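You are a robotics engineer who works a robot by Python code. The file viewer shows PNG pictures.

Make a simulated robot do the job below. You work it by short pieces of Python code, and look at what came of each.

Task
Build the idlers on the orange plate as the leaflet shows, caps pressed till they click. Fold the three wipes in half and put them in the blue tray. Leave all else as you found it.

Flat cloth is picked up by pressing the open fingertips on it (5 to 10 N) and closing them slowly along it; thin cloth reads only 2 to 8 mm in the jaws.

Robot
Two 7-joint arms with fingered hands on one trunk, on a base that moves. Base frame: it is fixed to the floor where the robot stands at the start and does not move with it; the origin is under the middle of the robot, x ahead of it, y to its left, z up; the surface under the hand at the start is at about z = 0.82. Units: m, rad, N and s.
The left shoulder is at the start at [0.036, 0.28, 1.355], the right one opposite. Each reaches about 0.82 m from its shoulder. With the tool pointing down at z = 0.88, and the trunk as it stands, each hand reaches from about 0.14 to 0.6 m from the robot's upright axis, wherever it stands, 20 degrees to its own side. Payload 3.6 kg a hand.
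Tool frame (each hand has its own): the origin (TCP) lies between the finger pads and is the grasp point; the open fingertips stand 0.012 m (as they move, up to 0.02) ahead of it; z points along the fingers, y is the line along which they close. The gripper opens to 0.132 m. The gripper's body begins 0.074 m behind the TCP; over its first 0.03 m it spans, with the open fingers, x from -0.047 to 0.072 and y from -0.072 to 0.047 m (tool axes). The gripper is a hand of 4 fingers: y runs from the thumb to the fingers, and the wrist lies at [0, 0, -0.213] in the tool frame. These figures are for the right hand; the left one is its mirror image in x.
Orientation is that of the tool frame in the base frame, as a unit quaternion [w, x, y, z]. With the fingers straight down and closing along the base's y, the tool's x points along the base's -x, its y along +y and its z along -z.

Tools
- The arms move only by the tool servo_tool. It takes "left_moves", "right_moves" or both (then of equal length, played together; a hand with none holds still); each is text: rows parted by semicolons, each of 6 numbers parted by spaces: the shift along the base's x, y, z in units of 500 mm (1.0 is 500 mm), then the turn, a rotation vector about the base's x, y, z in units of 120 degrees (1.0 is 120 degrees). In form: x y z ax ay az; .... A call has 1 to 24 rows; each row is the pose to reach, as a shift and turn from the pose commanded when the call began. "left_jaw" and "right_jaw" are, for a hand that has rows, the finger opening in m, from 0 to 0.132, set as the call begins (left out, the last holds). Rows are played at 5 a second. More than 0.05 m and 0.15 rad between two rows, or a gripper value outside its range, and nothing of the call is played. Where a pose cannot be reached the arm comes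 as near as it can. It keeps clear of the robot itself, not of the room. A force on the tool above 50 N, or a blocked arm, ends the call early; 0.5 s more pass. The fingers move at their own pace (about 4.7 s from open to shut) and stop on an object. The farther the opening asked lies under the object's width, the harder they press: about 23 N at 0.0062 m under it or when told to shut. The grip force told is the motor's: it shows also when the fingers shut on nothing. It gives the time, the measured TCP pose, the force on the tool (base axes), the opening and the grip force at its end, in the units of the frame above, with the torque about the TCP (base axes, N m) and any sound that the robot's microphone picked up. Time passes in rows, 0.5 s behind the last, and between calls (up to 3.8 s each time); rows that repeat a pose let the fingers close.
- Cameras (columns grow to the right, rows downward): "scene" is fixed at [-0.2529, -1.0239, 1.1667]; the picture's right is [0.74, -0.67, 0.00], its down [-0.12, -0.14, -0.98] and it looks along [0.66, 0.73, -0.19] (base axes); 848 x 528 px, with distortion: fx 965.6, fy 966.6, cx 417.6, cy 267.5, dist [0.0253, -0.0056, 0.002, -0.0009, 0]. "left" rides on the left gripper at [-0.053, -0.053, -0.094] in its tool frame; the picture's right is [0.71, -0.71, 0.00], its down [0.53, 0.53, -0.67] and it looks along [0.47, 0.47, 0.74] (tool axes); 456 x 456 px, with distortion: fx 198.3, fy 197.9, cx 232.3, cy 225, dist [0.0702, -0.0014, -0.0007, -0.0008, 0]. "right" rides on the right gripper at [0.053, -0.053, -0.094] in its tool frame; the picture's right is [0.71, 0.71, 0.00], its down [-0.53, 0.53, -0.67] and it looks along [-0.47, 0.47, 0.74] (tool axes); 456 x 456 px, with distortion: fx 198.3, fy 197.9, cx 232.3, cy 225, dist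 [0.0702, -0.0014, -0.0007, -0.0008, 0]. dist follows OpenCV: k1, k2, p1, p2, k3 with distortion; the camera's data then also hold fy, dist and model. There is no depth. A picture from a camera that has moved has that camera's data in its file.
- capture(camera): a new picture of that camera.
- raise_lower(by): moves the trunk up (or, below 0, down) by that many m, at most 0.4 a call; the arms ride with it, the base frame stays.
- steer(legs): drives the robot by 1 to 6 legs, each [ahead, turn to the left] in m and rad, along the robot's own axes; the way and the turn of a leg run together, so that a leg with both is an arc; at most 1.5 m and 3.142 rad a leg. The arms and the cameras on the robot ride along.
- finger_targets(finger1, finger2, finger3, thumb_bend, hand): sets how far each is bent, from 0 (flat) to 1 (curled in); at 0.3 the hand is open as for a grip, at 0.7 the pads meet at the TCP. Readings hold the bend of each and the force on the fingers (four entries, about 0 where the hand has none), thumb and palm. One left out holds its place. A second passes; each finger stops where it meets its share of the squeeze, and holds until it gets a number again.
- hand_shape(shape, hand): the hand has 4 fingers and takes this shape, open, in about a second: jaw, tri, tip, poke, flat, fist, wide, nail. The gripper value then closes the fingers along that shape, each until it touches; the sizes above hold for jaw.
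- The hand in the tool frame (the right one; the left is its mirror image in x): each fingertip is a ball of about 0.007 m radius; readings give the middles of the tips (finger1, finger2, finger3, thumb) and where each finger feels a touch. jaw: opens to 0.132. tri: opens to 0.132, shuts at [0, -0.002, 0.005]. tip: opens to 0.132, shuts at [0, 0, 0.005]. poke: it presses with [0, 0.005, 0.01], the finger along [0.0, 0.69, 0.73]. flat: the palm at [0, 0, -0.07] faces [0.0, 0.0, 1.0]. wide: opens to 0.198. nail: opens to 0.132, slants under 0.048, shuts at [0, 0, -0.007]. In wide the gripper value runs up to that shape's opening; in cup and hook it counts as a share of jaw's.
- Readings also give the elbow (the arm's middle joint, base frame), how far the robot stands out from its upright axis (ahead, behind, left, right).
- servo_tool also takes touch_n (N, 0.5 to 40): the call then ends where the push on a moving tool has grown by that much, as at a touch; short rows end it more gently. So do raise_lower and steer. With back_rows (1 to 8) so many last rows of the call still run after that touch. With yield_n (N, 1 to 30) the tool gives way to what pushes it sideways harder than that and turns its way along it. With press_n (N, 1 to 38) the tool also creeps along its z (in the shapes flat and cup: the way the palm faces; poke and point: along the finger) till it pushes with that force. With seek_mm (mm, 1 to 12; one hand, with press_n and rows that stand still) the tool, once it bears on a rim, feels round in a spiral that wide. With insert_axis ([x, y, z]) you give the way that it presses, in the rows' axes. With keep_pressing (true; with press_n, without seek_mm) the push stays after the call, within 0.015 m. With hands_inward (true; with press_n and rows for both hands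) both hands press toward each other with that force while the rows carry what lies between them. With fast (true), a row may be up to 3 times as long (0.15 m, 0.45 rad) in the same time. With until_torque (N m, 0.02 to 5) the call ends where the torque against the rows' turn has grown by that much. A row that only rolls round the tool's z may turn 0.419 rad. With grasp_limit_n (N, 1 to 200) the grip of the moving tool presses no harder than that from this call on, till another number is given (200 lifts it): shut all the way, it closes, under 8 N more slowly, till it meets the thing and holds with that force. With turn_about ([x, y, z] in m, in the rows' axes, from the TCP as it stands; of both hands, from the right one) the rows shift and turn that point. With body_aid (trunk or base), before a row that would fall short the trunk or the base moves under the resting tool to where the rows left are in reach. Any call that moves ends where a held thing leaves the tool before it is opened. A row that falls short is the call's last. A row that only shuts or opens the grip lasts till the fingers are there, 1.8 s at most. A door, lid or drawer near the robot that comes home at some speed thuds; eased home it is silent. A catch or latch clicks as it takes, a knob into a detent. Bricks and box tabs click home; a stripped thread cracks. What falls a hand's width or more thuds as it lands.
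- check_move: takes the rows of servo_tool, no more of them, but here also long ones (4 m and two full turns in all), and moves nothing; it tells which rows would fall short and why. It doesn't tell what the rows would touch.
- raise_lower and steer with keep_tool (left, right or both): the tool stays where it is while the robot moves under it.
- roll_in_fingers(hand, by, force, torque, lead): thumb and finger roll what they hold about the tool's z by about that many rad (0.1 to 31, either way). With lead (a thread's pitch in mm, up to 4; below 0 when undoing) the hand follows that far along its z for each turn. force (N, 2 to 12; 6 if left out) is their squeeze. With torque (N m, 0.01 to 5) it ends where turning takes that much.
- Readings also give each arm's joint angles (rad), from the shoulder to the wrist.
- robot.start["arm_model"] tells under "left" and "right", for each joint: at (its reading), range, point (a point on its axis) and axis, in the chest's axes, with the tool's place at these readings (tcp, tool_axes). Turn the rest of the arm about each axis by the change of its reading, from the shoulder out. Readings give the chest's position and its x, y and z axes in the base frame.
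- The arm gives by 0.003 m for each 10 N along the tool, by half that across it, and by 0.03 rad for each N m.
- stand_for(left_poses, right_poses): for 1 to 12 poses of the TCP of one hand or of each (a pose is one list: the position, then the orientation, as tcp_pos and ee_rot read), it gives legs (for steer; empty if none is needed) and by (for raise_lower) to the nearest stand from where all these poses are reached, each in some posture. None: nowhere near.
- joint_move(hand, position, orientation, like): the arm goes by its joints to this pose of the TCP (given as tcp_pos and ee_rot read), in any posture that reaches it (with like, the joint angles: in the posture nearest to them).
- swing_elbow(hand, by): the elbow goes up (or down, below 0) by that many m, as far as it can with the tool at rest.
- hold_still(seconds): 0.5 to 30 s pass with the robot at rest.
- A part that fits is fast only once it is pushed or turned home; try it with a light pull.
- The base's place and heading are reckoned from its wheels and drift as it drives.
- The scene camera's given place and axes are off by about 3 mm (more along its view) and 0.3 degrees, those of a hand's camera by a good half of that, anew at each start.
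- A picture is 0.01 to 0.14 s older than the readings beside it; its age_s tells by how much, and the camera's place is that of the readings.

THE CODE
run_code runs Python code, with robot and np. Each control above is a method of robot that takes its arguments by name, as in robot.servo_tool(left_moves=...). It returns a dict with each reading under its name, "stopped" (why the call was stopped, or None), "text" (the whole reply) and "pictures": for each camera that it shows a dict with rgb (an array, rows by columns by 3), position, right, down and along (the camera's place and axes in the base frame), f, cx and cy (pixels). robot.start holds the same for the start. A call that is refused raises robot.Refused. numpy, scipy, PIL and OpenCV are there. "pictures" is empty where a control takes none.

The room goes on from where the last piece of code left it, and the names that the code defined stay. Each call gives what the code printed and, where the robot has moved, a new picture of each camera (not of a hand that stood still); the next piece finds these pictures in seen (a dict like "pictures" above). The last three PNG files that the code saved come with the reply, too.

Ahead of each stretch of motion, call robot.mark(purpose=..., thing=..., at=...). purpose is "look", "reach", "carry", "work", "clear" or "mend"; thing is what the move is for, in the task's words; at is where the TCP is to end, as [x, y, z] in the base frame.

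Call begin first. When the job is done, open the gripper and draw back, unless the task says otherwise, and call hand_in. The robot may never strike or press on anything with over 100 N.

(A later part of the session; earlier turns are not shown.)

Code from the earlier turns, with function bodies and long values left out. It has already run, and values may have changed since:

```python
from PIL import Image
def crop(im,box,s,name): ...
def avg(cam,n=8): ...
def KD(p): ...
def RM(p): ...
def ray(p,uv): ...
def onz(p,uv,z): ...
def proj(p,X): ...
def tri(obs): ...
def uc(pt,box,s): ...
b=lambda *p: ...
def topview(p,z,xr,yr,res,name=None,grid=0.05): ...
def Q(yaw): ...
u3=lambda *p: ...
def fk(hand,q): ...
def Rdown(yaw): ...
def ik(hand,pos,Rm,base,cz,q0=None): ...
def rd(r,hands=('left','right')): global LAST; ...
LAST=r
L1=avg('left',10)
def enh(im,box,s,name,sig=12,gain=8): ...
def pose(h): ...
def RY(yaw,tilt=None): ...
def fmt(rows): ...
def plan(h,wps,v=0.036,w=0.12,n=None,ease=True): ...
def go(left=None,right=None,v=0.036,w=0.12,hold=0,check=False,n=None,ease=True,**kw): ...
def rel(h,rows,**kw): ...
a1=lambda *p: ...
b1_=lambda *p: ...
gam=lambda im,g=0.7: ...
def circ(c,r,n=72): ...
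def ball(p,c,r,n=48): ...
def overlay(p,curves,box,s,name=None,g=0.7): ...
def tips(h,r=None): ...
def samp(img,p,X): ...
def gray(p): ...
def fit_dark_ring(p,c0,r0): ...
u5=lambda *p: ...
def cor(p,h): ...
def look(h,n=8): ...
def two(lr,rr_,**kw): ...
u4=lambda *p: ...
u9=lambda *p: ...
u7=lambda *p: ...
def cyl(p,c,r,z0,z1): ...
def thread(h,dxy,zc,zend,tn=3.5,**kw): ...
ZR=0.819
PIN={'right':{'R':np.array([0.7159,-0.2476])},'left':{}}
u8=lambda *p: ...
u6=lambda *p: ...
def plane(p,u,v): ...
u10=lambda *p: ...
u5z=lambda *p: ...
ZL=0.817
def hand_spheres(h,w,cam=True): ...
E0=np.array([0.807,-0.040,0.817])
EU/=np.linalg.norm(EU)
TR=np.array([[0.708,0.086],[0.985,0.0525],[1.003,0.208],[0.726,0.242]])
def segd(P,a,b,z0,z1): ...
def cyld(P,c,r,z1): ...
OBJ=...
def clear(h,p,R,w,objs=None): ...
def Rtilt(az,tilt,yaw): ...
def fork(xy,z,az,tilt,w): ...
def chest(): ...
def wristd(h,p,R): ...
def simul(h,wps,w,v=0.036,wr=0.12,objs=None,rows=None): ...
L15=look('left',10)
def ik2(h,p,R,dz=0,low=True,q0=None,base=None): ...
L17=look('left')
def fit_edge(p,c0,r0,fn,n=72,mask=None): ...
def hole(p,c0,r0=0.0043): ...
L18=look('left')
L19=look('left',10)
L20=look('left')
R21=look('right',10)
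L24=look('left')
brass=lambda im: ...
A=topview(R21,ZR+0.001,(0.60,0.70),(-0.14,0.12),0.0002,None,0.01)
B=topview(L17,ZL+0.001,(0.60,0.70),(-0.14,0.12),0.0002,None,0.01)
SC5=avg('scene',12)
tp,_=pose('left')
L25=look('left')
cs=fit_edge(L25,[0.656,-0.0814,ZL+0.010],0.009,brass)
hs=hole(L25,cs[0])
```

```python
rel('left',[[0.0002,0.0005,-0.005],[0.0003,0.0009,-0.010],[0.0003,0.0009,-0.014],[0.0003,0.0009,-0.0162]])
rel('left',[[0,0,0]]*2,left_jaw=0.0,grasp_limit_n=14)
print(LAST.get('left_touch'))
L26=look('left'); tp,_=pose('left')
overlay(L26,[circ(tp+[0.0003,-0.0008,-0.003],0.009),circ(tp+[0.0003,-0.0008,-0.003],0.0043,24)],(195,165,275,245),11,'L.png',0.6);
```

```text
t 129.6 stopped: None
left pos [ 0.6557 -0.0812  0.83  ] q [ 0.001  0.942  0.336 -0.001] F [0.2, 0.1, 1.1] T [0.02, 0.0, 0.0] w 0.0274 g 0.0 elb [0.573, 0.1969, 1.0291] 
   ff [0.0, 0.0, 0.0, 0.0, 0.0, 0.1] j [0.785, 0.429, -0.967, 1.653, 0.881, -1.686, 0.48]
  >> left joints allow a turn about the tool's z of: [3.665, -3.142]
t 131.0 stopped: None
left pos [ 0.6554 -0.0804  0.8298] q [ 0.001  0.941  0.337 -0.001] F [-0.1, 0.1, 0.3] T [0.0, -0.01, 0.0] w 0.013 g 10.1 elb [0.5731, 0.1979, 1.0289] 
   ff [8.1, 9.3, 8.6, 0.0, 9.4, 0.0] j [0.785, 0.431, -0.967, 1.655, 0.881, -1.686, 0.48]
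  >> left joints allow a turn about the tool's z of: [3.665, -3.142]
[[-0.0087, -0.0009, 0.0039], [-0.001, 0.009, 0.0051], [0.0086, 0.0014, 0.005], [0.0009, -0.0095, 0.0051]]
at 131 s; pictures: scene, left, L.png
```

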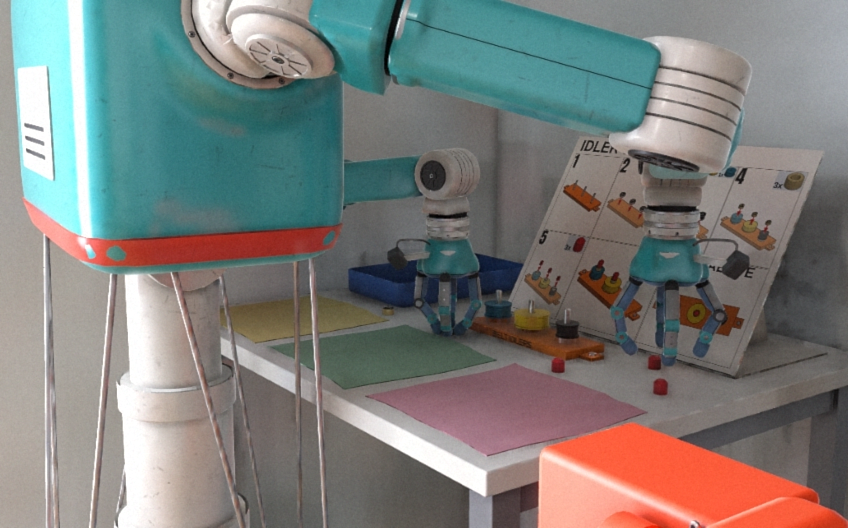

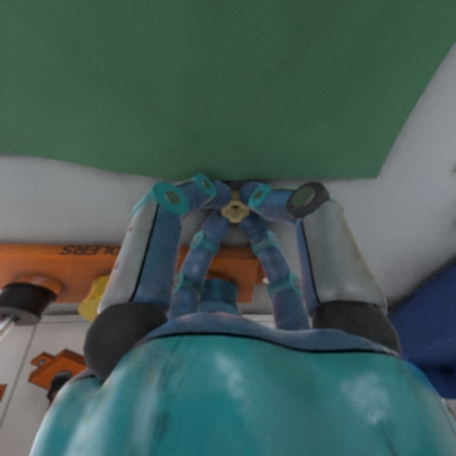

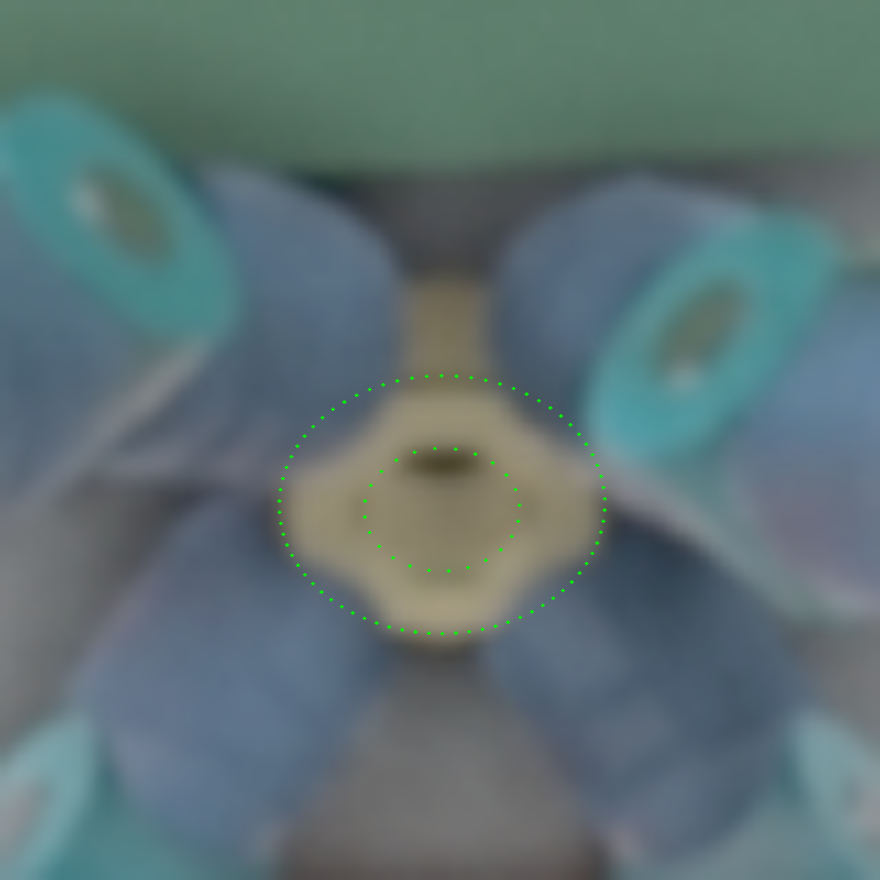

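```python
P=PIN['left']['R']; tp,_=pose('left')
robot.mark(purpose='carry',thing='spacer onto the right pin',at=[P[0],P[1],0.867])
go(left=[(tp+[0,-0.001,0.014],None),([0.658,-0.105,0.875],None),([0.685,-0.19,0.903],None),([P[0],P[1],0.903],None)],v=0.02)
L27=look('left',10); tp,_=pose('left')
def pinview(h,p,P,ztop,zp,rp,name):
    overlay(p,cyl(p,P,0.004,zp,ztop)+[circ([P[0],P[1],zp],rp)],(190,125,280,235),9,name,0.6)
pinview('left',L27,P+[0.0007,-0.0007],0.873,0.8543,0.015,'L.png')
```

```text
t 134.0 stopped: None
left pos [ 0.7145 -0.2444  0.9028] q [ 0.001  0.941  0.337 -0.001] F [-0.1, 0.1, 0.0] T [-0.02, 0.0, 0.0] w 0.013 g 9.9 elb [0.583, 0.0148, 1.122] 
   ff [8.0, 9.4, 8.6, 0.0, 9.5, 0.0] j [1.239, -0.035, -0.895, 0.829, 0.948, -1.614, 0.3]
  >> left joints allow a turn about the tool's z of: [3.316, -2.443]
at 134 s; pictures: scene, left, L.png
```

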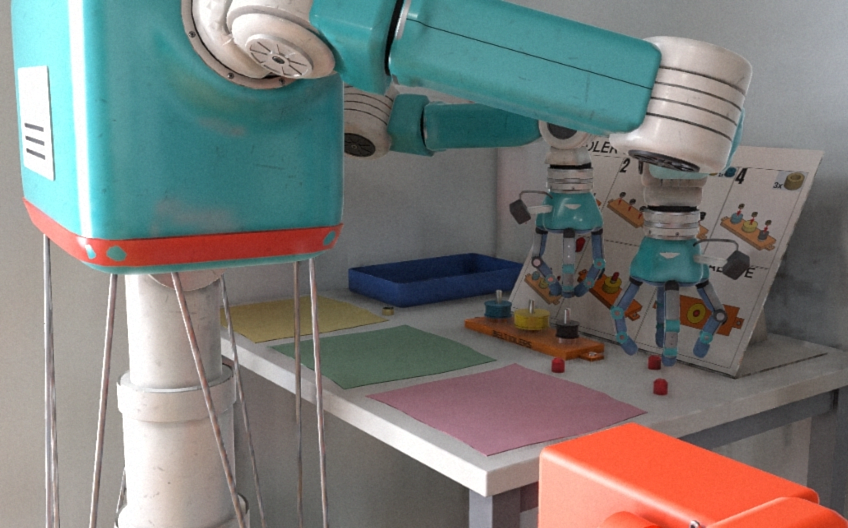

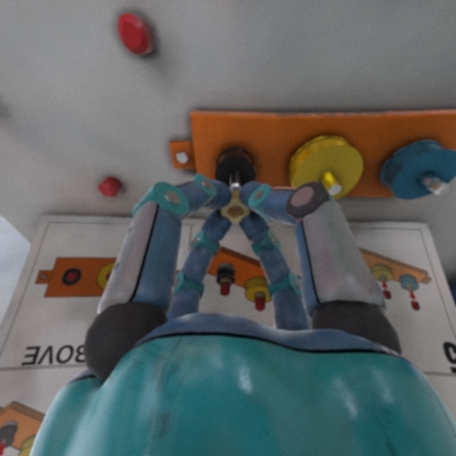

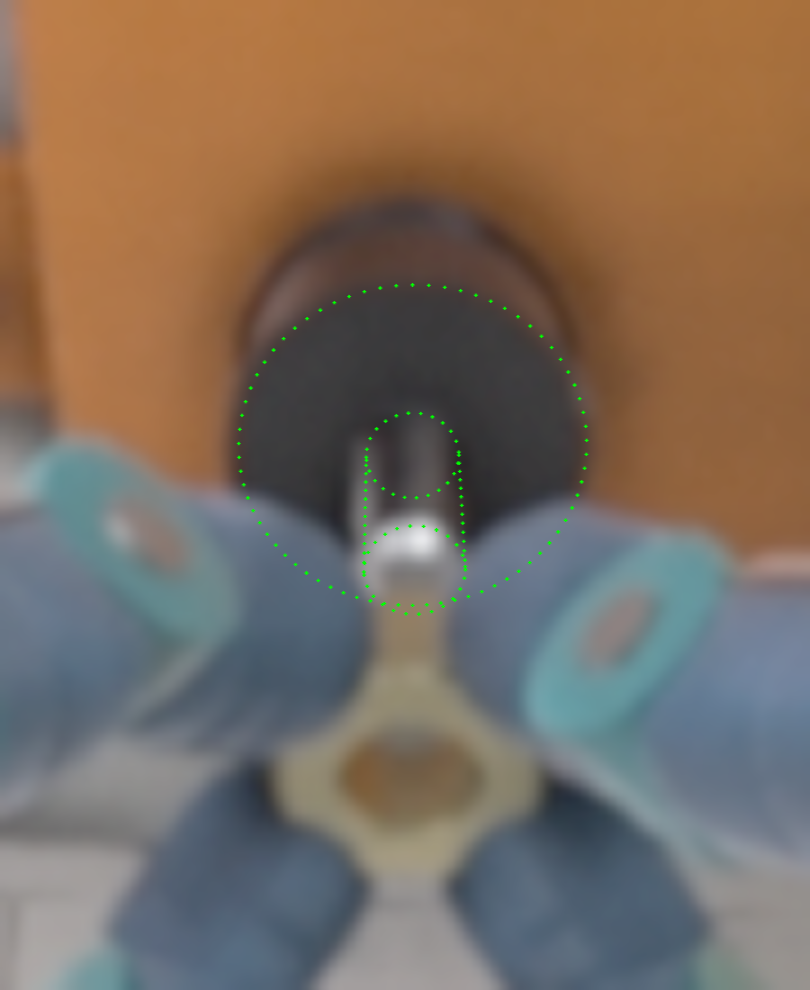

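```python
thread('left',(0.0,0.0004),0.886,0.867)
L28=look('left'); overlay(L28,[],(190,160,280,260),8,'L.png',0.6);
```

```text
t 137.7 stopped: stopped in row 15 (left hand): the force on the tool changed by as much as was asked; the commanded pose now lies on the row's line, as far along as the tool got
left pos [ 0.7147 -0.2437  0.8667] q [0.002 0.941 0.337 0.001] F [0.1, -0.2, 1.3] T [0.0, -0.01, 0.01] w 0.0133 g 13.5 elb [0.573, 0.0089, 1.1099] 
   ff [12.3, 14.1, 13.3, 0.1, 14.6, 0.0] j [1.204, -0.072, -0.916, 0.74, 0.918, -1.531, 0.26]
  >> left joints allow a turn about the tool's z of: [3.316, -2.094] | stopped in row 15 (left hand): the force on the tool changed by as much as was asked; the commanded pose now lies on the row's line, as far along as the tool got
at 138 s; pictures: scene, left, L.png
```

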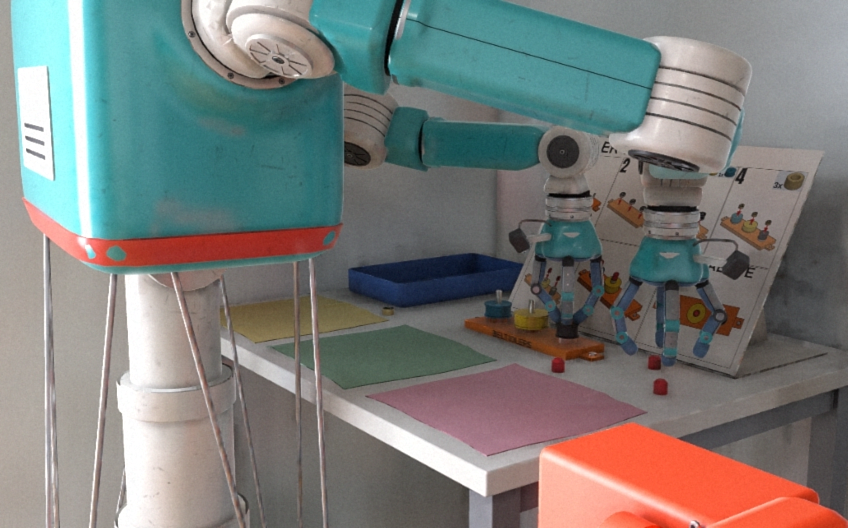

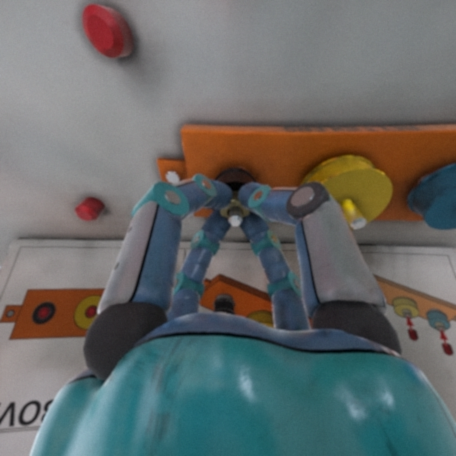

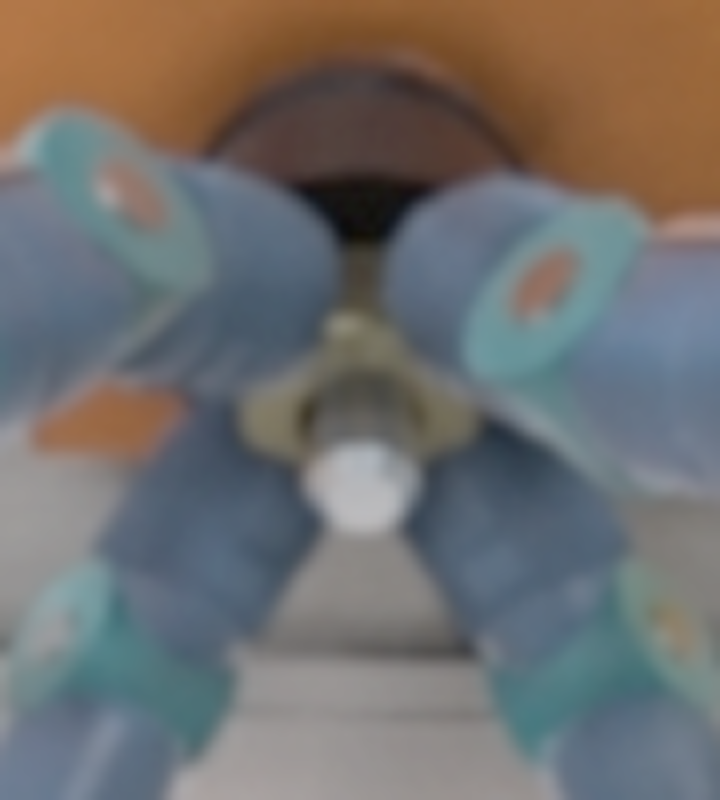

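```python
W=0.013; s3=np.array([0.8896,-0.016])
OBJ={'sp3':((0.8896,-0.016),0.009,0.827),'teal':((0.731,-0.105),0.02,0.873),'yel':((0.723,-0.175),0.025,0.873),'sp2':((0.6715,0.069),0.009,0.827)}
for az in (135,145,155):
  for t in (18,24,30):
    u=np.array([np.cos(np.radians(az)),np.sin(np.radians(az))])
    p,R=fork(s3-0.022*u,ZL,az,t,W); c=clear('left',p,R,W); p2,R2_=fork(s3-0.022*u,ZL+0.02,az,t,W); c2=clear('left',p2,R2_,W); p3,R3_=fork(s3,ZL+0.022,az,t,W); c3_=clear('left',p3,R3_,W)
    print(az,t,wristd('left',p,R),c['leaf'],c['tray'],c['sp3'],'| up',c2['leaf'],c3_['leaf'],c3_['sp3'])
```

```text
135 18 (np.float64(0.589), np.float64(0.163)) (-3, 5) (34, 7) (4, 3) | up (-4, 5) (-1, 5) (12, 0)
135 24 (np.float64(0.574), np.float64(0.2)) (-4, 5) (22, 7) (3, 3) | up (-7, 5) (2, 4) (12, 3)
135 30 (np.float64(0.56), np.float64(0.227)) (-2, 5) (9, 7) (3, 0) | up (-2, 5) (3, 4) (12, 0)
145 18 (np.float64(0.587), np.float64(0.165)) (-7, 5) (39, 4) (4, 0) | up (-7, 5) (-1, 5) (12, 0)
145 24 (np.float64(0.57), np.float64(0.201)) (-5, 5) (30, 7) (3, 3) | up (-4, 5) (2, 4) (12, 3)
145 30 (np.float64(0.555), np.float64(0.227)) (-3, 5) (20, 7) (3, 0) | up (-6, 5) (3, 4) (12, 0)
155 18 (np.float64(0.586), np.float64(0.165)) (-4, 5) (39, 4) (4, 0) | up (-5, 5) (-6, 5) (12, 0)
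155 24 (np.float64(0.568), np.float64(0.199)) (-7, 5) (38, 4) (3, 3) | up (-7, 5) (0, 5) (12, 0)
155 30 (np.float64(0.552), np.float64(0.223)) (-6, 5) (33, 7) (3, 3) | up (-4, 5) (2, 4) (12, 3)
at 138 s; pictures: none, as the robot has not moved
```

```python
def fork2(xy,z,az,tilt,w,k=0):
    R=Rtilt(az,tilt,az-315+90*k); r=w/2+0.007
    T=R.apply([[-r,0,.005],[0,r,.005],[r,0,.005],[0,-r,.005]]); i=np.argsort(T[:,2])[:2]; m=T[i].mean(0)
    return np.array([xy[0],xy[1],z+0.007])-m,R
for k in (0,1):
 for az in (100,110,120,130):
  for t in (18,24,30,36):
    u=np.array([np.cos(np.radians(az)),np.sin(np.radians(az))])
    p,R=fork2(s3-0.020*u,ZL,az,t,W,k); c=clear('left',p,R,W); p2,R2_=fork2(s3-0.020*u,ZL+0.015,az,t,W,k); c2=clear('left',p2,R2_,W)
    print(k,az,t,np.array(wristd('left',p,R)),'leaf',c['leaf'],c2['leaf'],'tray',c['tray'],'sp3',c['sp3'])
```

```text
0 100 18 [0.603 0.112] leaf (-4, 5) (-9, 4) tray (26, 7) sp3 (3, 3)
0 100 24 [0.597 0.156] leaf (0, 5) (-5, 4) tray (16, 7) sp3 (2, 0)
0 100 30 [0.593 0.181] leaf (4, 4) (-2, 4) tray (7, 7) sp3 (2, 0)
0 100 36 [0.591 0.197] leaf (7, 4) (0, 4) tray (2, 7) sp3 (1, 3)
0 110 18 [0.598 0.141] leaf (-7, 5) (-6, 5) tray (27, 7) sp3 (3, 3)
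0 110 24 [0.589 0.181] leaf (-1, 5) (-3, 5) tray (15, 7) sp3 (2, 3)
0 110 30 [0.581 0.206] leaf (5, 4) (0, 4) tray (4, 7) sp3 (2, 3)
0 110 36 [0.576 0.225] leaf (8, 4) (2, 4) tray (-3, 7) sp3 (1, 0)
0 120 18 [0.593 0.157] leaf (-3, 5) (-7, 5) tray (28, 7) sp3 (3, 3)
0 120 24 [0.581 0.194] leaf (-2, 5) (-5, 5) tray (15, 7) sp3 (2, 3)
0 120 30 [0.571 0.22 ] leaf (3, 5) (1, 4) tray (3, 7) sp3 (2, 0)
0 120 36 [0.563 0.24 ] leaf (8, 4) (3, 4) tray (-9, 7) sp3 (1, 3)
0 130 18 [0.589 0.165] leaf (-7, 5) (-5, 5) tray (31, 7) sp3 (3, 0)
0 130 24 [0.575 0.201] leaf (-2, 5) (-5, 5) tray (18, 7) sp3 (2, 3)
0 130 30 [0.562 0.227] leaf (1, 5) (0, 5) tray (5, 7) sp3 (2, 0)
0 130 36 [0.552 0.248] leaf (6, 5) (3, 4) tray (-8, 7) sp3 (1, 0)
1 100 18 [0.603 0.112] leaf (-4, 5) (-9, 4) tray (49, 4) sp3 (3, 2)
1 100 24 [0.597 0.156] leaf (0, 5) (-5, 4) tray (44, 5) sp3 (2, 3)
1 100 30 [0.593 0.181] leaf (4, 4) (-2, 4) tray (35, 5) sp3 (2, 3)
1 100 36 [0.591 0.197] leaf (7, 4) (0, 4) tray (26, 5) sp3 (1, 2)
1 110 18 [0.598 0.141] leaf (-7, 5) (-6, 5) tray (46, 4) sp3 (3, 2)
1 110 24 [0.589 0.181] leaf (-1, 5) (-3, 5) tray (41, 4) sp3 (2, 2)
1 110 30 [0.581 0.206] leaf (5, 4) (0, 4) tray (35, 5) sp3 (2, 2)
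1 110 36 [0.576 0.225] leaf (8, 4) (2, 4) tray (26, 5) sp3 (1, 3)
1 120 18 [0.593 0.157] leaf (-3, 5) (-7, 5) tray (43, 4) sp3 (3, 2)
1 120 24 [0.581 0.194] leaf (-2, 5) (-5, 5) tray (39, 4) sp3 (2, 2)
1 120 30 [0.571 0.22 ] leaf (3, 5) (1, 4) tray (34, 4) sp3 (2, 3)
1 120 36 [0.563 0.24 ] leaf (8, 4) (3, 4) tray (28, 5) sp3 (1, 2)
1 130 18 [0.589 0.165] leaf (-7, 5) (-5, 5) tray (40, 4) sp3 (3, 3)
1 130 24 [0.575 0.201] leaf (-2, 5) (-5, 5) tray (37, 4) sp3 (2, 2)
1 130 30 [0.562 0.227] leaf (1, 5) (0, 5) tray (34, 4) sp3 (2, 3)
1 130 36 [0.552 0.248] leaf (6, 5) (3, 4) tray (30, 4) sp3 (1, 3)
at 138 s; pictures: none, as the robot has not moved
```

```python
for az in (-45,-51,-57):
  for D in (0.034,0.038,0.042):
    u=np.array([np.cos(np.radians(az)),np.sin(np.radians(az))]); w=2*(D+0.016+0.004-0.007)
    p=np.r_[s3-D*u,0.8298]; R=RY(az-90); c=clear('left',p,R,w); c2=clear('left',p+[0,0,0.02],R,w); c3_=clear('left',p+[0,0,0.045],R,w)
    print(az,D,round(w,3),p,np.array(wristd('left',p,R)),'leaf',c['leaf'],c2['leaf'],c3_['leaf'],'tray',c['tray'],'sp3',c['sp3'])
```

```text
-45 0.034 0.094 [0.8656 0.008  0.8298] [0.588 0.164] leaf (1, 4) (2, 4) (9, 0) tray (4, 4) sp3 (4, 1)
-45 0.038 0.102 [0.8627 0.0109 0.8298] [0.585 0.173] leaf (3, 4) (5, 0) (12, 0) tray (2, 4) sp3 (4, 1)
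-45 0.042 0.11 [0.8599 0.0137 0.8298] [0.582 0.181] leaf (3, 0) (6, 0) (15, 0) tray (-4, 4) sp3 (4, 1)
-51 0.034 0.094 [0.8682 0.0104 0.8298] [0.59  0.161] leaf (7, 4) (9, 4) (15, 0) tray (6, 4) sp3 (4, 1)
-51 0.038 0.102 [0.8657 0.0135 0.8298] [0.587 0.17 ] leaf (10, 4) (12, 0) (18, 0) tray (3, 4) sp3 (4, 1)
-51 0.042 0.11 [0.8632 0.0166 0.8298] [0.584 0.178] leaf (11, 0) (13, 0) (21, 0) tray (-3, 4) sp3 (4, 1)
-57 0.034 0.094 [0.8711 0.0125 0.8298] [0.592 0.157] leaf (13, 5) (15, 5) (16, 5) tray (0, 4) sp3 (4, 1)
-57 0.038 0.102 [0.8689 0.0159 0.8298] [0.589 0.166] leaf (16, 5) (18, 5) (20, 5) tray (-3, 4) sp3 (4, 1)
-57 0.042 0.11 [0.8667 0.0192 0.8298] [0.586 0.174] leaf (18, 4) (21, 5) (24, 5) tray (-8, 4) sp3 (4, 1)
at 138 s; pictures: none, as the robot has not moved
```

```python
robot.mark(purpose='clear',thing='spacer',at=[0.7147,-0.244,0.895])
rel('left',[[0,0,0]],left_jaw=0.028)
r=robot.swing_elbow(hand='left',by=-0.05); rd(r,['left'])
u=np.array([np.cos(np.radians(-51)),np.sin(np.radians(-51))]); T=s3-0.036*u
tp,_=pose('left')
Lw=[(tp+[0,0,0.018],None),(tp+[0.001,0.025,0.038],None),([0.74,-0.10,0.908],None),([0.785,-0.012,0.898],None),([0.835,0.012,0.884],None),([T[0],T[1],0.868],None)]
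simul('left',Lw,0.098,v=0.028); go(left=Lw+[([T[0],T[1],0.829],None)],check=True);
```

```text
t 138.9 stopped: None
left pos [ 0.7149 -0.2433  0.8662] q [0.001 0.941 0.337 0.   ] F [-0.2, -0.1, 0.2] T [0.02, -0.03, 0.0] w 0.0284 g 0.1 elb [0.573, 0.0089, 1.1099] 
   ff [0.0, 0.0, 0.0, 0.1, 0.0, 0.1] j [1.203, -0.072, -0.916, 0.738, 0.918, -1.531, 0.26]
  >> left joints allow a turn about the tool's z of: [3.316, -2.094]
t 139.8 stopped: None
left pos [ 0.7152 -0.2434  0.8667] q [0.    0.942 0.337 0.   ] F [-0.2, 0.0, 0.1] T [0.01, -0.02, 0.0] w 0.0288 g 0.1 elb [0.5611, 0.0018, 1.0971] 
   ff [0.1, 0.0, 0.1, 0.1, 0.0, 0.0] j [1.143, -0.133, -0.71, 0.724, 0.693, -1.593, 0.19]
  >> left hand out of reach, approached as far as the arm can: row 1
16 rows {'leaf': (2, 4), 'tray': (9, 2), 'table': (39, 0), 'wall': (233, 6), 'sp3': (31, 1), 'teal': (21, 0), 'yel': (17, 2), 'sp2': (94, 3)} d max 0.582 elbow y bound 0.247
14 rows: every row is in reach
left fingertips at the last pose, as now bent (base frame): [[0.851, -0.001, 0.824], [0.88, -0.004, 0.824], [0.883, 0.025, 0.824], [0.853, 0.028, 0.824]]
at 140 s; pictures: scene, left
```

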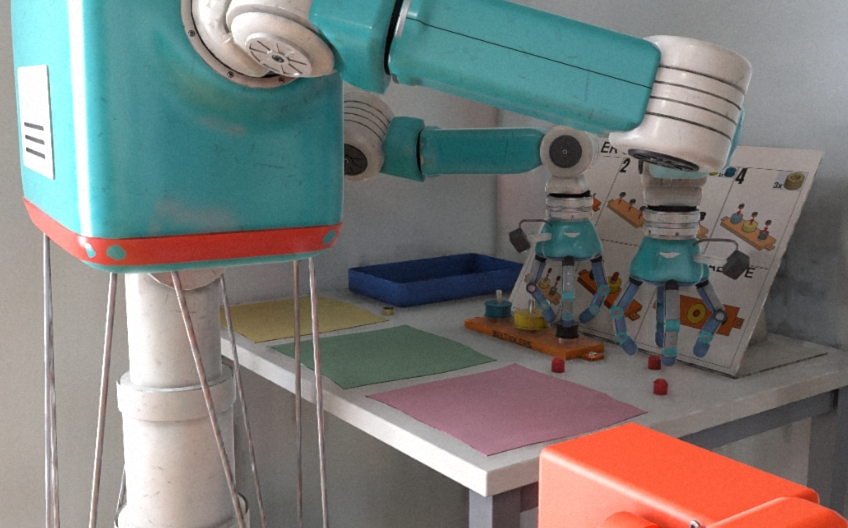

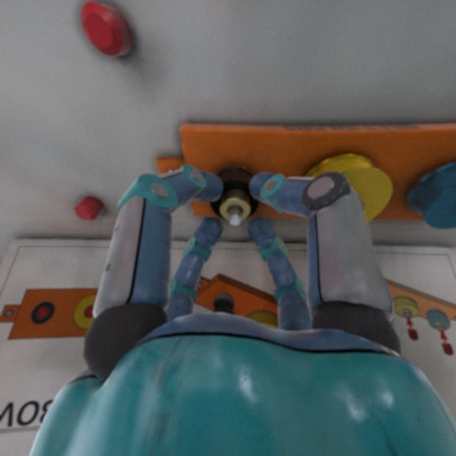

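```python
robot.mark(purpose='reach',thing='far spacer',at=[T[0],T[1],0.83])
Lw=[(tp+[0,0,0.018],None),(tp+[0.001,0.025,0.038],None),([0.745,-0.10,0.908],None),([0.795,-0.018,0.895],None),([0.84,0.013,0.882],None),([T[0],T[1]+0.002,0.872],None)]
simul('left',Lw,0.05,v=0.03)
go(left=Lw,v=0.03,left_jaw=0.05)
L29=look('left'); cs=fit_edge(L29,[s3[0],s3[1],ZL+0.010],0.009,brass); print(cs)
TRl=[np.r_[TR[0]*(1-t)+TR[1]*t,0.855] for t in np.linspace(0,1,80)]; TRb=[np.r_[TR[0]*(1-t)+TR[1]*t,ZL] for t in np.linspace(0,1,80)]
EL=[E0+EU*t for t in np.linspace(0,0.15,60)]
overlay(L29,[circ(cs[0],cs[1]),TRl,TRb,EL],(40,40,420,340),3,'L.png',0.55);
```

```text
15 rows {'leaf': (7, 4), 'tray': (22, 2), 'table': (43, 0), 'wall': (231, 6), 'sp3': (33, 1), 'teal': (21, 0), 'yel': (18, 2), 'sp2': (117, 4)} d max 0.581 elbow y bound 0.236
t 143.2 stopped: None
left pos [0.8667 0.0138 0.872 ] q [ 0.001  0.942  0.336 -0.002] F [-0.2, -0.2, 0.2] T [0.03, -0.02, 0.01] w 0.05 g 0.1 elb [0.62, 0.1659, 1.1021] 
   ff [0.0, 0.0, 0.0, 0.0, 0.1, 0.1] j [1.044, 0.421, -0.665, 0.827, 0.904, -1.581, -0.253]
  >> left joints allow a turn about the tool's z of: [2.793, -3.491]
(array([ 0.8874, -0.0158,  0.827 ]), np.float64(0.009034987737229038), np.float64(9.513238940810103))
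at 143 s; pictures: scene, left, L.png
```

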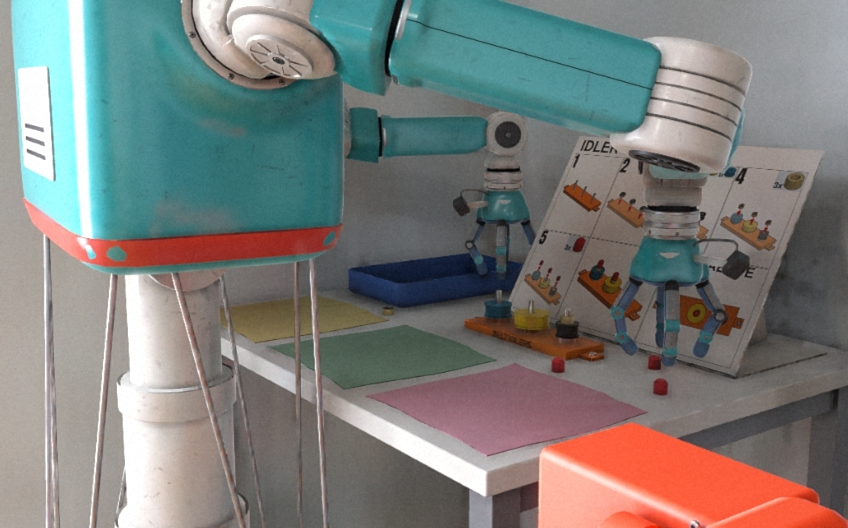

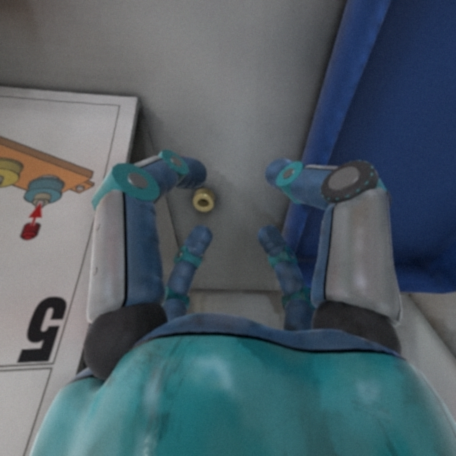

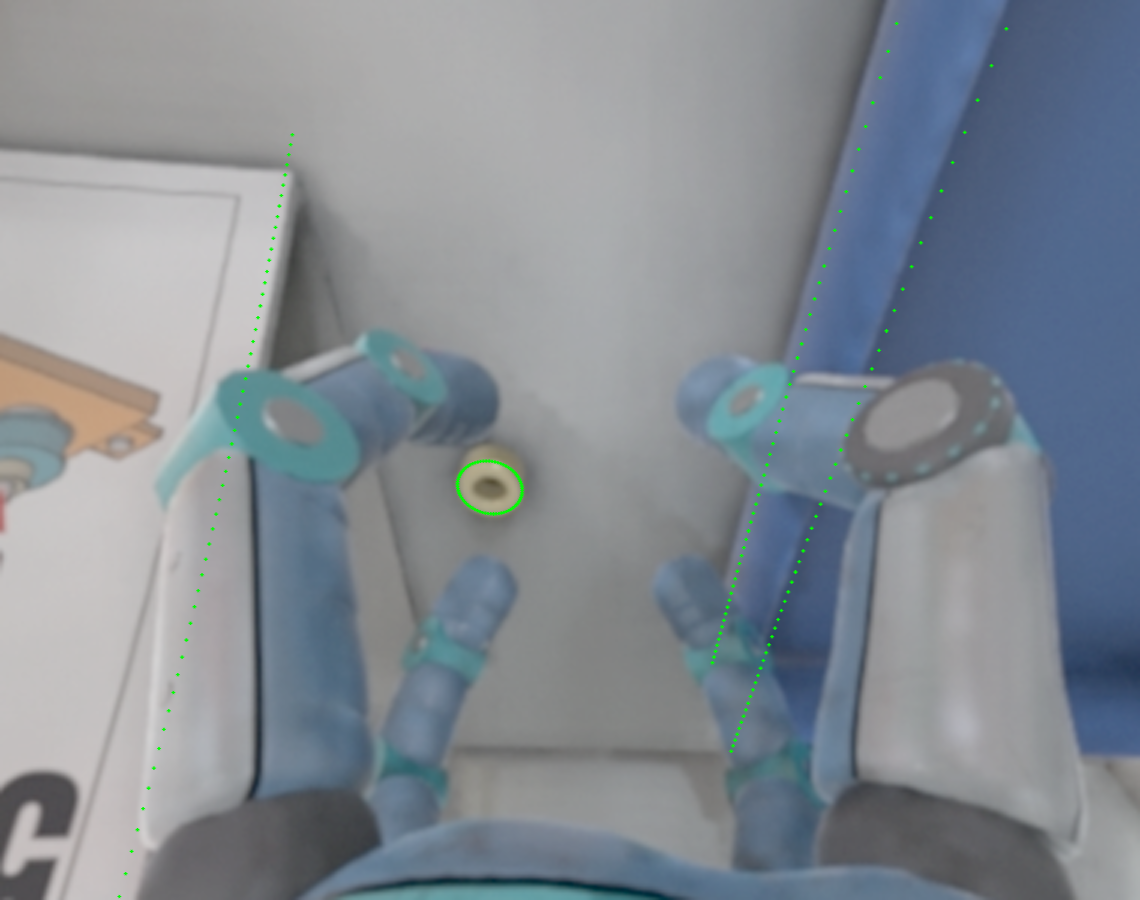

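```python
s3=cs[0][:2]-[0.0004,-0.0007]; OBJ['sp3']=(tuple(s3),0.009,0.827)
E0=E0+[0,0.003,0]; TR=TR+[0,-0.002]
def hand_spheres(h,w,cam=True):
    sx=1 if h=='right' else -1; out=[]; r=w/2+0.007
    kn=np.interp(w,[0,0.022,0.038,0.06,0.1,0.132],[0.040,0.0455,0.049,0.051,0.055,0.059]); dj=np.interp(w,[0,0.038,0.06,0.1,0.132],[0.021,0.039,0.045,0.059,0.069])
    chain=np.array([[0.036,-0.076,0.009],[kn,-0.035,0.0085],[dj,-0.009,0.0085],[r,0.005,0.007]])
    for k,d in enumerate(([sx,0],[0,1],[-sx,0],[0,-1])):
        for i in range(3):
            for t in np.linspace(0,1,5)[(0 if i==0 else 1):]:
                c=chain[i]*(1-t)+chain[i+1]*t; out.append([d[0]*c[0],d[1]*c[0],c[1],c[2],k if (i==2) else 4])
    for z,rad in ((-0.08,0.046),(-0.088,0.046),(-0.096,0.045),(-0.105,0.043),(-0.115,0.04),(-0.13,0.036),(-0.15,0.035),(-0.17,0.038)):
        for t in np.linspace(0,2*np.pi,40,endpoint=False): out.append([(rad-0.008)*np.cos(t),(rad-0.008)*np.sin(t),z,0.008,5])
    out.append([0,0,-0.213,0.055,6])
    if cam: out.append([sx*0.060,-0.060,-0.104,0.022,7])
    return np.array(out)
for az in (-49,-52,-55):
  for D in (0.031,0.034,0.037):
    u=np.array([np.cos(np.radians(az)),np.sin(np.radians(az))]); w=2*(D+0.016+0.003-0.007)
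    p=np.r_[s3-D*u,0.8298]; R=RY(az-90); c=clear('left',p,R,w); c2=clear('left',p+[0,0,0.02],R,w); c3_=clear('left',p+[0,0,0.042],R,w)
    print(az,D,round(w,3),p,np.array(wristd('left',p,R)),'leaf',c['leaf'],c2['leaf'],c3_['leaf'],'tray',c['tray'],'sp3',c['sp3'])
```

```text
-49 0.031 0.086 [0.8666 0.0083 0.8298] [0.589 0.163] leaf (4, 4) (5, 4) (10, 0) tray (8, 4) sp3 (3, 1)
-49 0.034 0.092 [0.8647 0.0105 0.8298] [0.586 0.169] leaf (4, 4) (6, 0) (11, 0) tray (4, 4) sp3 (3, 1)
-49 0.037 0.098 [0.8627 0.0128 0.8298] [0.584 0.176] leaf (5, 4) (8, 0) (14, 0) tray (0, 4) sp3 (3, 1)
-52 0.031 0.086 [0.8679 0.0093 0.8298] [0.59  0.161] leaf (7, 4) (8, 4) (12, 5) tray (8, 4) sp3 (3, 1)
-52 0.034 0.092 [0.866  0.0117 0.8298] [0.587 0.168] leaf (7, 4) (10, 0) (14, 5) tray (5, 4) sp3 (3, 1)
-52 0.037 0.098 [0.8642 0.014  0.8298] [0.585 0.174] leaf (8, 4) (11, 0) (17, 0) tray (1, 4) sp3 (3, 1)
-55 0.031 0.086 [0.8692 0.0103 0.8298] [0.591 0.16 ] leaf (9, 5) (9, 5) (12, 5) tray (5, 4) sp3 (3, 1)
-55 0.034 0.092 [0.8675 0.0127 0.8298] [0.588 0.166] leaf (11, 4) (12, 5) (15, 5) tray (1, 4) sp3 (3, 1)
-55 0.037 0.098 [0.8657 0.0152 0.8298] [0.586 0.173] leaf (12, 4) (14, 5) (18, 5) tray (-3, 4) sp3 (3, 1)
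at 143 s; pictures: none, as the robot has not moved
```

```python
az=-53; u=np.array([np.cos(np.radians(az)),np.sin(np.radians(az))]); T=s3-0.032*u
go(left=[([T[0],T[1]+0.001,0.86],RY(az-90)),([T[0],T[1],0.846],None)],n=7,left_jaw=0.089,touch_n=3)
L30=look('left'); cs=fit_edge(L30,[s3[0],s3[1],ZL+0.010],0.009,brass); print(cs,tips('left'))
overlay(L30,[circ(cs[0],cs[1])]+[circ(np.r_[t[:2],ZL+0.008],0.007,24) for t in tips('left')],(100,110,370,310),4,'L.png',0.55);
```

```text
t 144.9 stopped: None
left pos [0.8669 0.0104 0.8463] q [-0.003  0.948  0.319  0.002] F [0.0, 0.0, 0.3] T [0.0, 0.01, 0.0] w 0.0882 g 0.0 elb [0.617, 0.1531, 1.0971] 
   ff [0.0, 0.0, 0.1, 0.0, 0.1, 0.0] j [1.044, 0.375, -0.684, 0.731, 0.885, -1.511, -0.319]
  >> left joints allow a turn about the tool's z of: [2.618, -3.491]
(array([ 0.8857, -0.0152,  0.827 ]), np.float64(0.009049099106966309), np.float64(8.205375240656574)) [[ 0.8259 -0.0208  0.8409]
 [ 0.8976 -0.03    0.8408]
 [ 0.9076  0.0418  0.8414]
 [ 0.8359  0.0509  0.8425]]
at 145 s; pictures: scene, left, L.png
```

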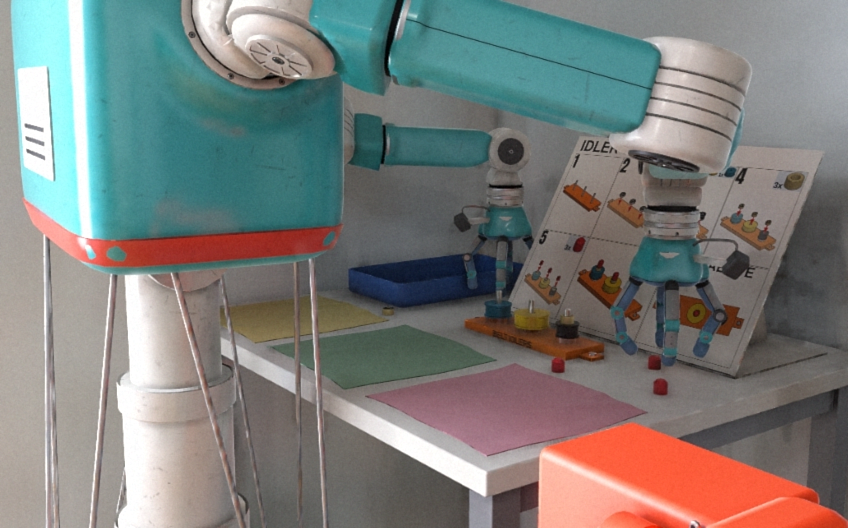

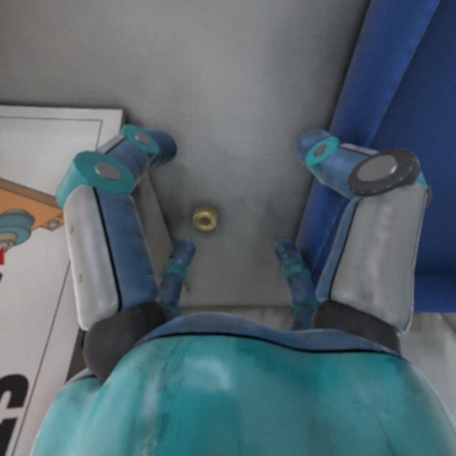

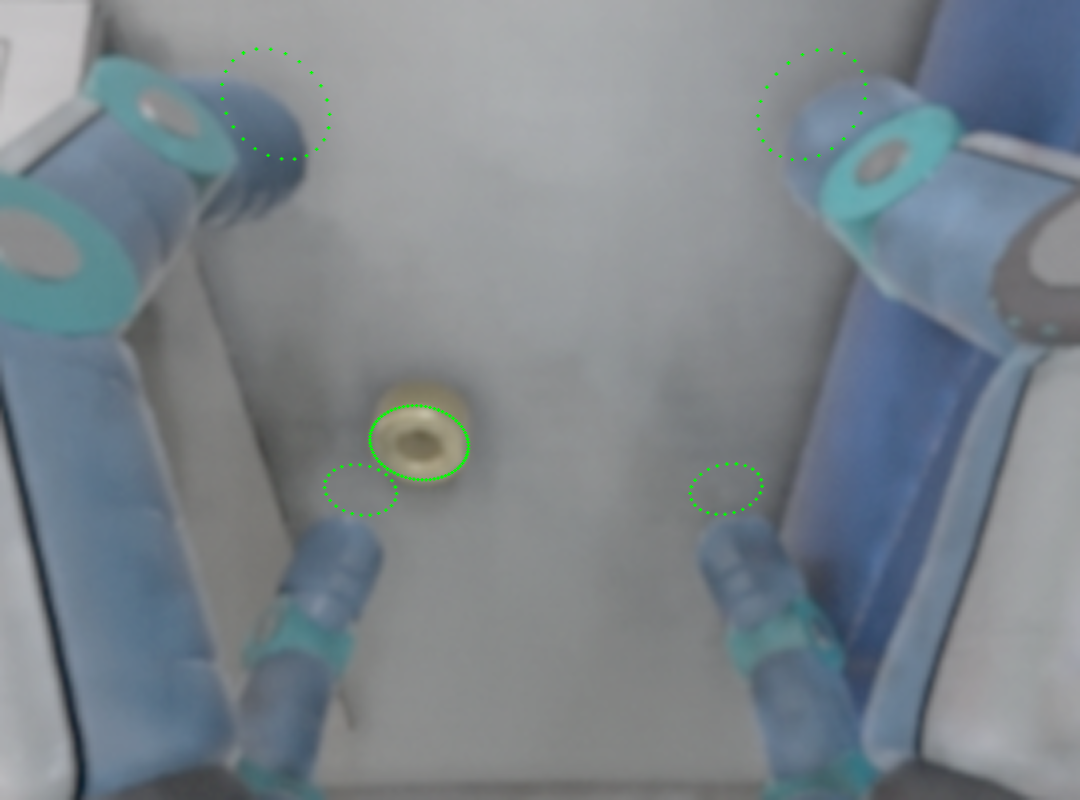

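```python
rel('left',[[0,0,-0.005],[0,0,-0.010],[0,0,-0.014],[0,0,-0.0165]],touch_n=3)
rel('left',[[0,0,0]]*2,left_jaw=0.034)
L31=look('left'); tp,_=pose('left')
overlay(L31,[circ(tp+[0.0003,-0.0008,-0.003],0.009)],(160,140,310,280),6,'L.png',0.55);
```

```text
t 146.1 stopped: None
left pos [0.8674 0.0113 0.8295] q [-0.002  0.948  0.319  0.002] F [-0.1, 0.0, 0.2] T [0.01, -0.01, 0.0] w 0.0882 g 0.1 elb [0.615, 0.146, 1.0941] 
   ff [0.0, 0.0, 0.0, 0.0, 0.0, 0.1] j [1.042, 0.351, -0.689, 0.665, 0.878, -1.463, -0.347]
  >> left joints allow a turn about the tool's z of: [2.618, -3.491]
t 147.9 stopped: None
left pos [0.8672 0.0111 0.8296] q [-0.002  0.948  0.319  0.002] F [-0.1, 0.1, 0.3] T [-0.01, 0.0, 0.0] w 0.0346 g 0.0 elb [0.615, 0.146, 1.0941] 
   ff [0.0, 0.1, 0.0, 0.1, 0.0, 0.0] j [1.042, 0.351, -0.689, 0.667, 0.878, -1.463, -0.346]
  >> left joints allow a turn about the tool's z of: [2.618, -3.491]
at 148 s; pictures: scene, left, L.png
```

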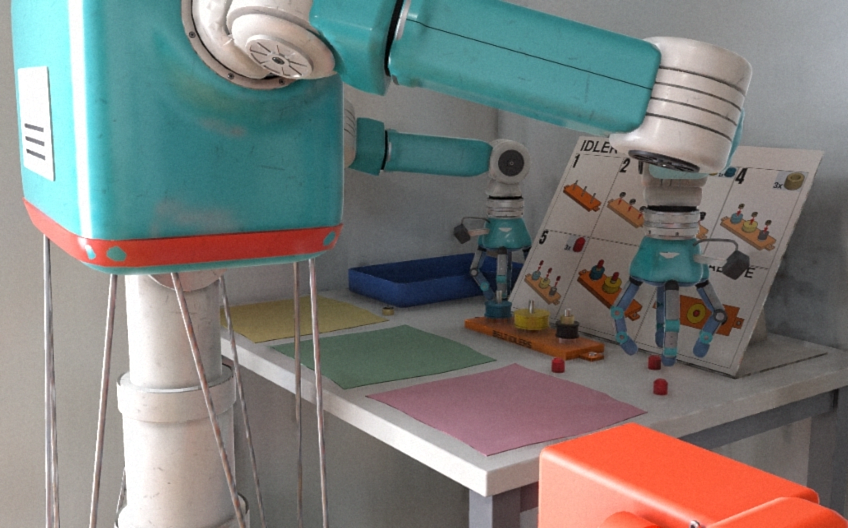

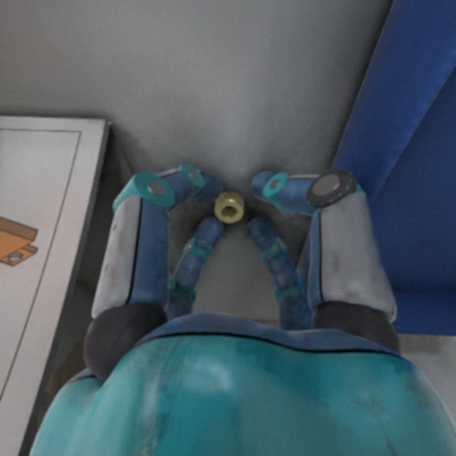

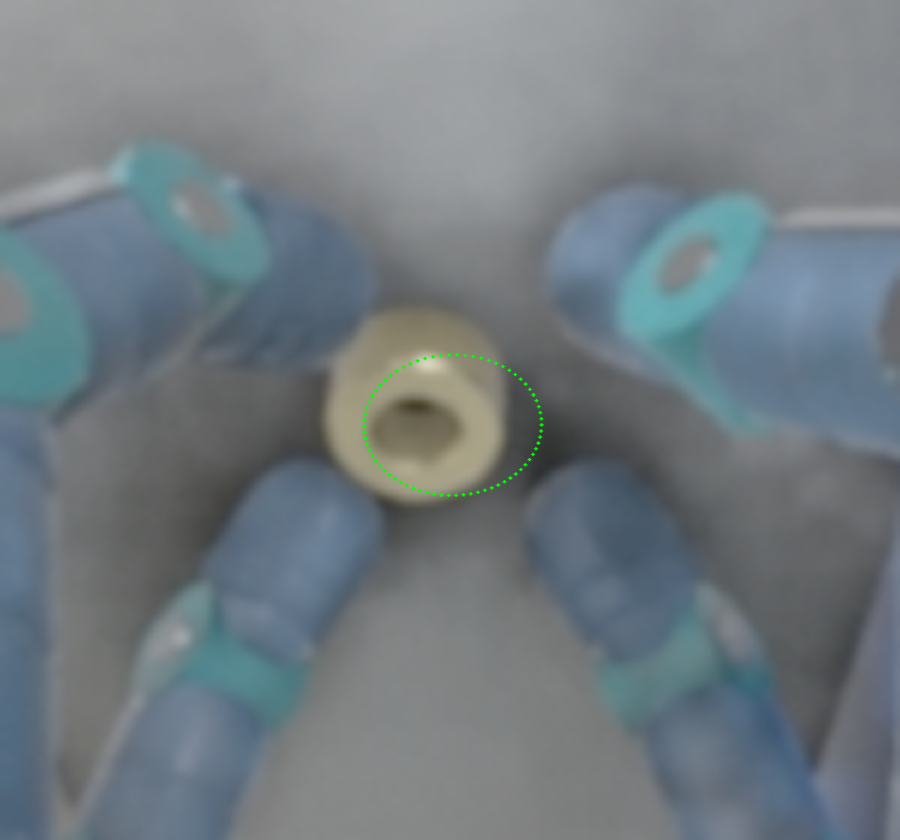

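```python
rel('left',[[0,0,0]]*3,left_jaw=0.0,grasp_limit_n=14); print(LAST.get('left_touch'))
OBJ.pop('sp3')
P=(PIN['left']['L']+PIN['left']['R'])/2; tp,_=pose('left')
Lw=[(tp+[-0.002,0,0.014],None),([0.845,0.008,0.868],None),([0.80,-0.025,0.895],None),([0.745,-0.105,0.908],None),([P[0],P[1],0.903],RY(-141))]
simul('left',Lw,0.014,v=0.024)
if LAST['left_width']>0.011 and LAST['left_grip_force']>6:
    robot.mark(purpose='carry',thing='spacer onto the middle pin',at=[P[0],P[1],0.867])
    go(left=Lw,v=0.024)
    L32=look('left',10); tp,_=pose('left')
    overlay(L32,cyl(L32,P+[0.0007,-0.0009],0.004,0.8543,0.873)+[circ([P[0]+0.0007,P[1]-0.0009,0.8543],0.025),circ(tp+[0.0005,-0.0009,-0.003],0.009)],(190,125,280,235),9,'L.png',0.6)
```

```text
t 149.7 stopped: None
left pos [0.8672 0.0111 0.8294] q [-0.002  0.948  0.319  0.002] F [-0.1, 0.0, 0.4] T [0.0, -0.01, 0.0] w 0.0133 g 13.8 elb [0.615, 0.146, 1.0941] 
   ff [12.9, 12.5, 12.9, 0.0, 12.8, 0.0] j [1.042, 0.351, -0.689, 0.667, 0.878, -1.463, -0.346]
  >> left joints allow a turn about the tool's z of: [2.618, -3.491]
[[-0.0096, -0.001, 0.0055], [-0.0002, 0.0091, 0.0043], [0.0094, -0.0005, 0.0054], [0.0, -0.007, 0.0056]]
15 rows {'leaf': (4, 4), 'tray': (20, 4), 'table': (12, 0), 'wall': (235, 6), 'teal': (22, 0), 'yel': (18, 0), 'sp2': (138, 4)} d max 0.584 elbow y bound 0.226
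t 153.2 stopped: None
left pos [ 0.7231 -0.1751  0.9032] q [ 0.     0.944  0.331 -0.001] F [-0.1, 0.2, -0.1] T [-0.03, -0.01, 0.01] w 0.013 g 13.9 elb [0.591, 0.0798, 1.0769] 
   ff [13.1, 13.1, 12.6, 0.0, 12.9, 0.1] j [1.044, 0.124, -0.757, 1.171, 0.819, -1.782, 0.274]
  >> left joints allow a turn about the tool's z of: [3.316, -2.618]
at 153 s; pictures: scene, left, L.png
```

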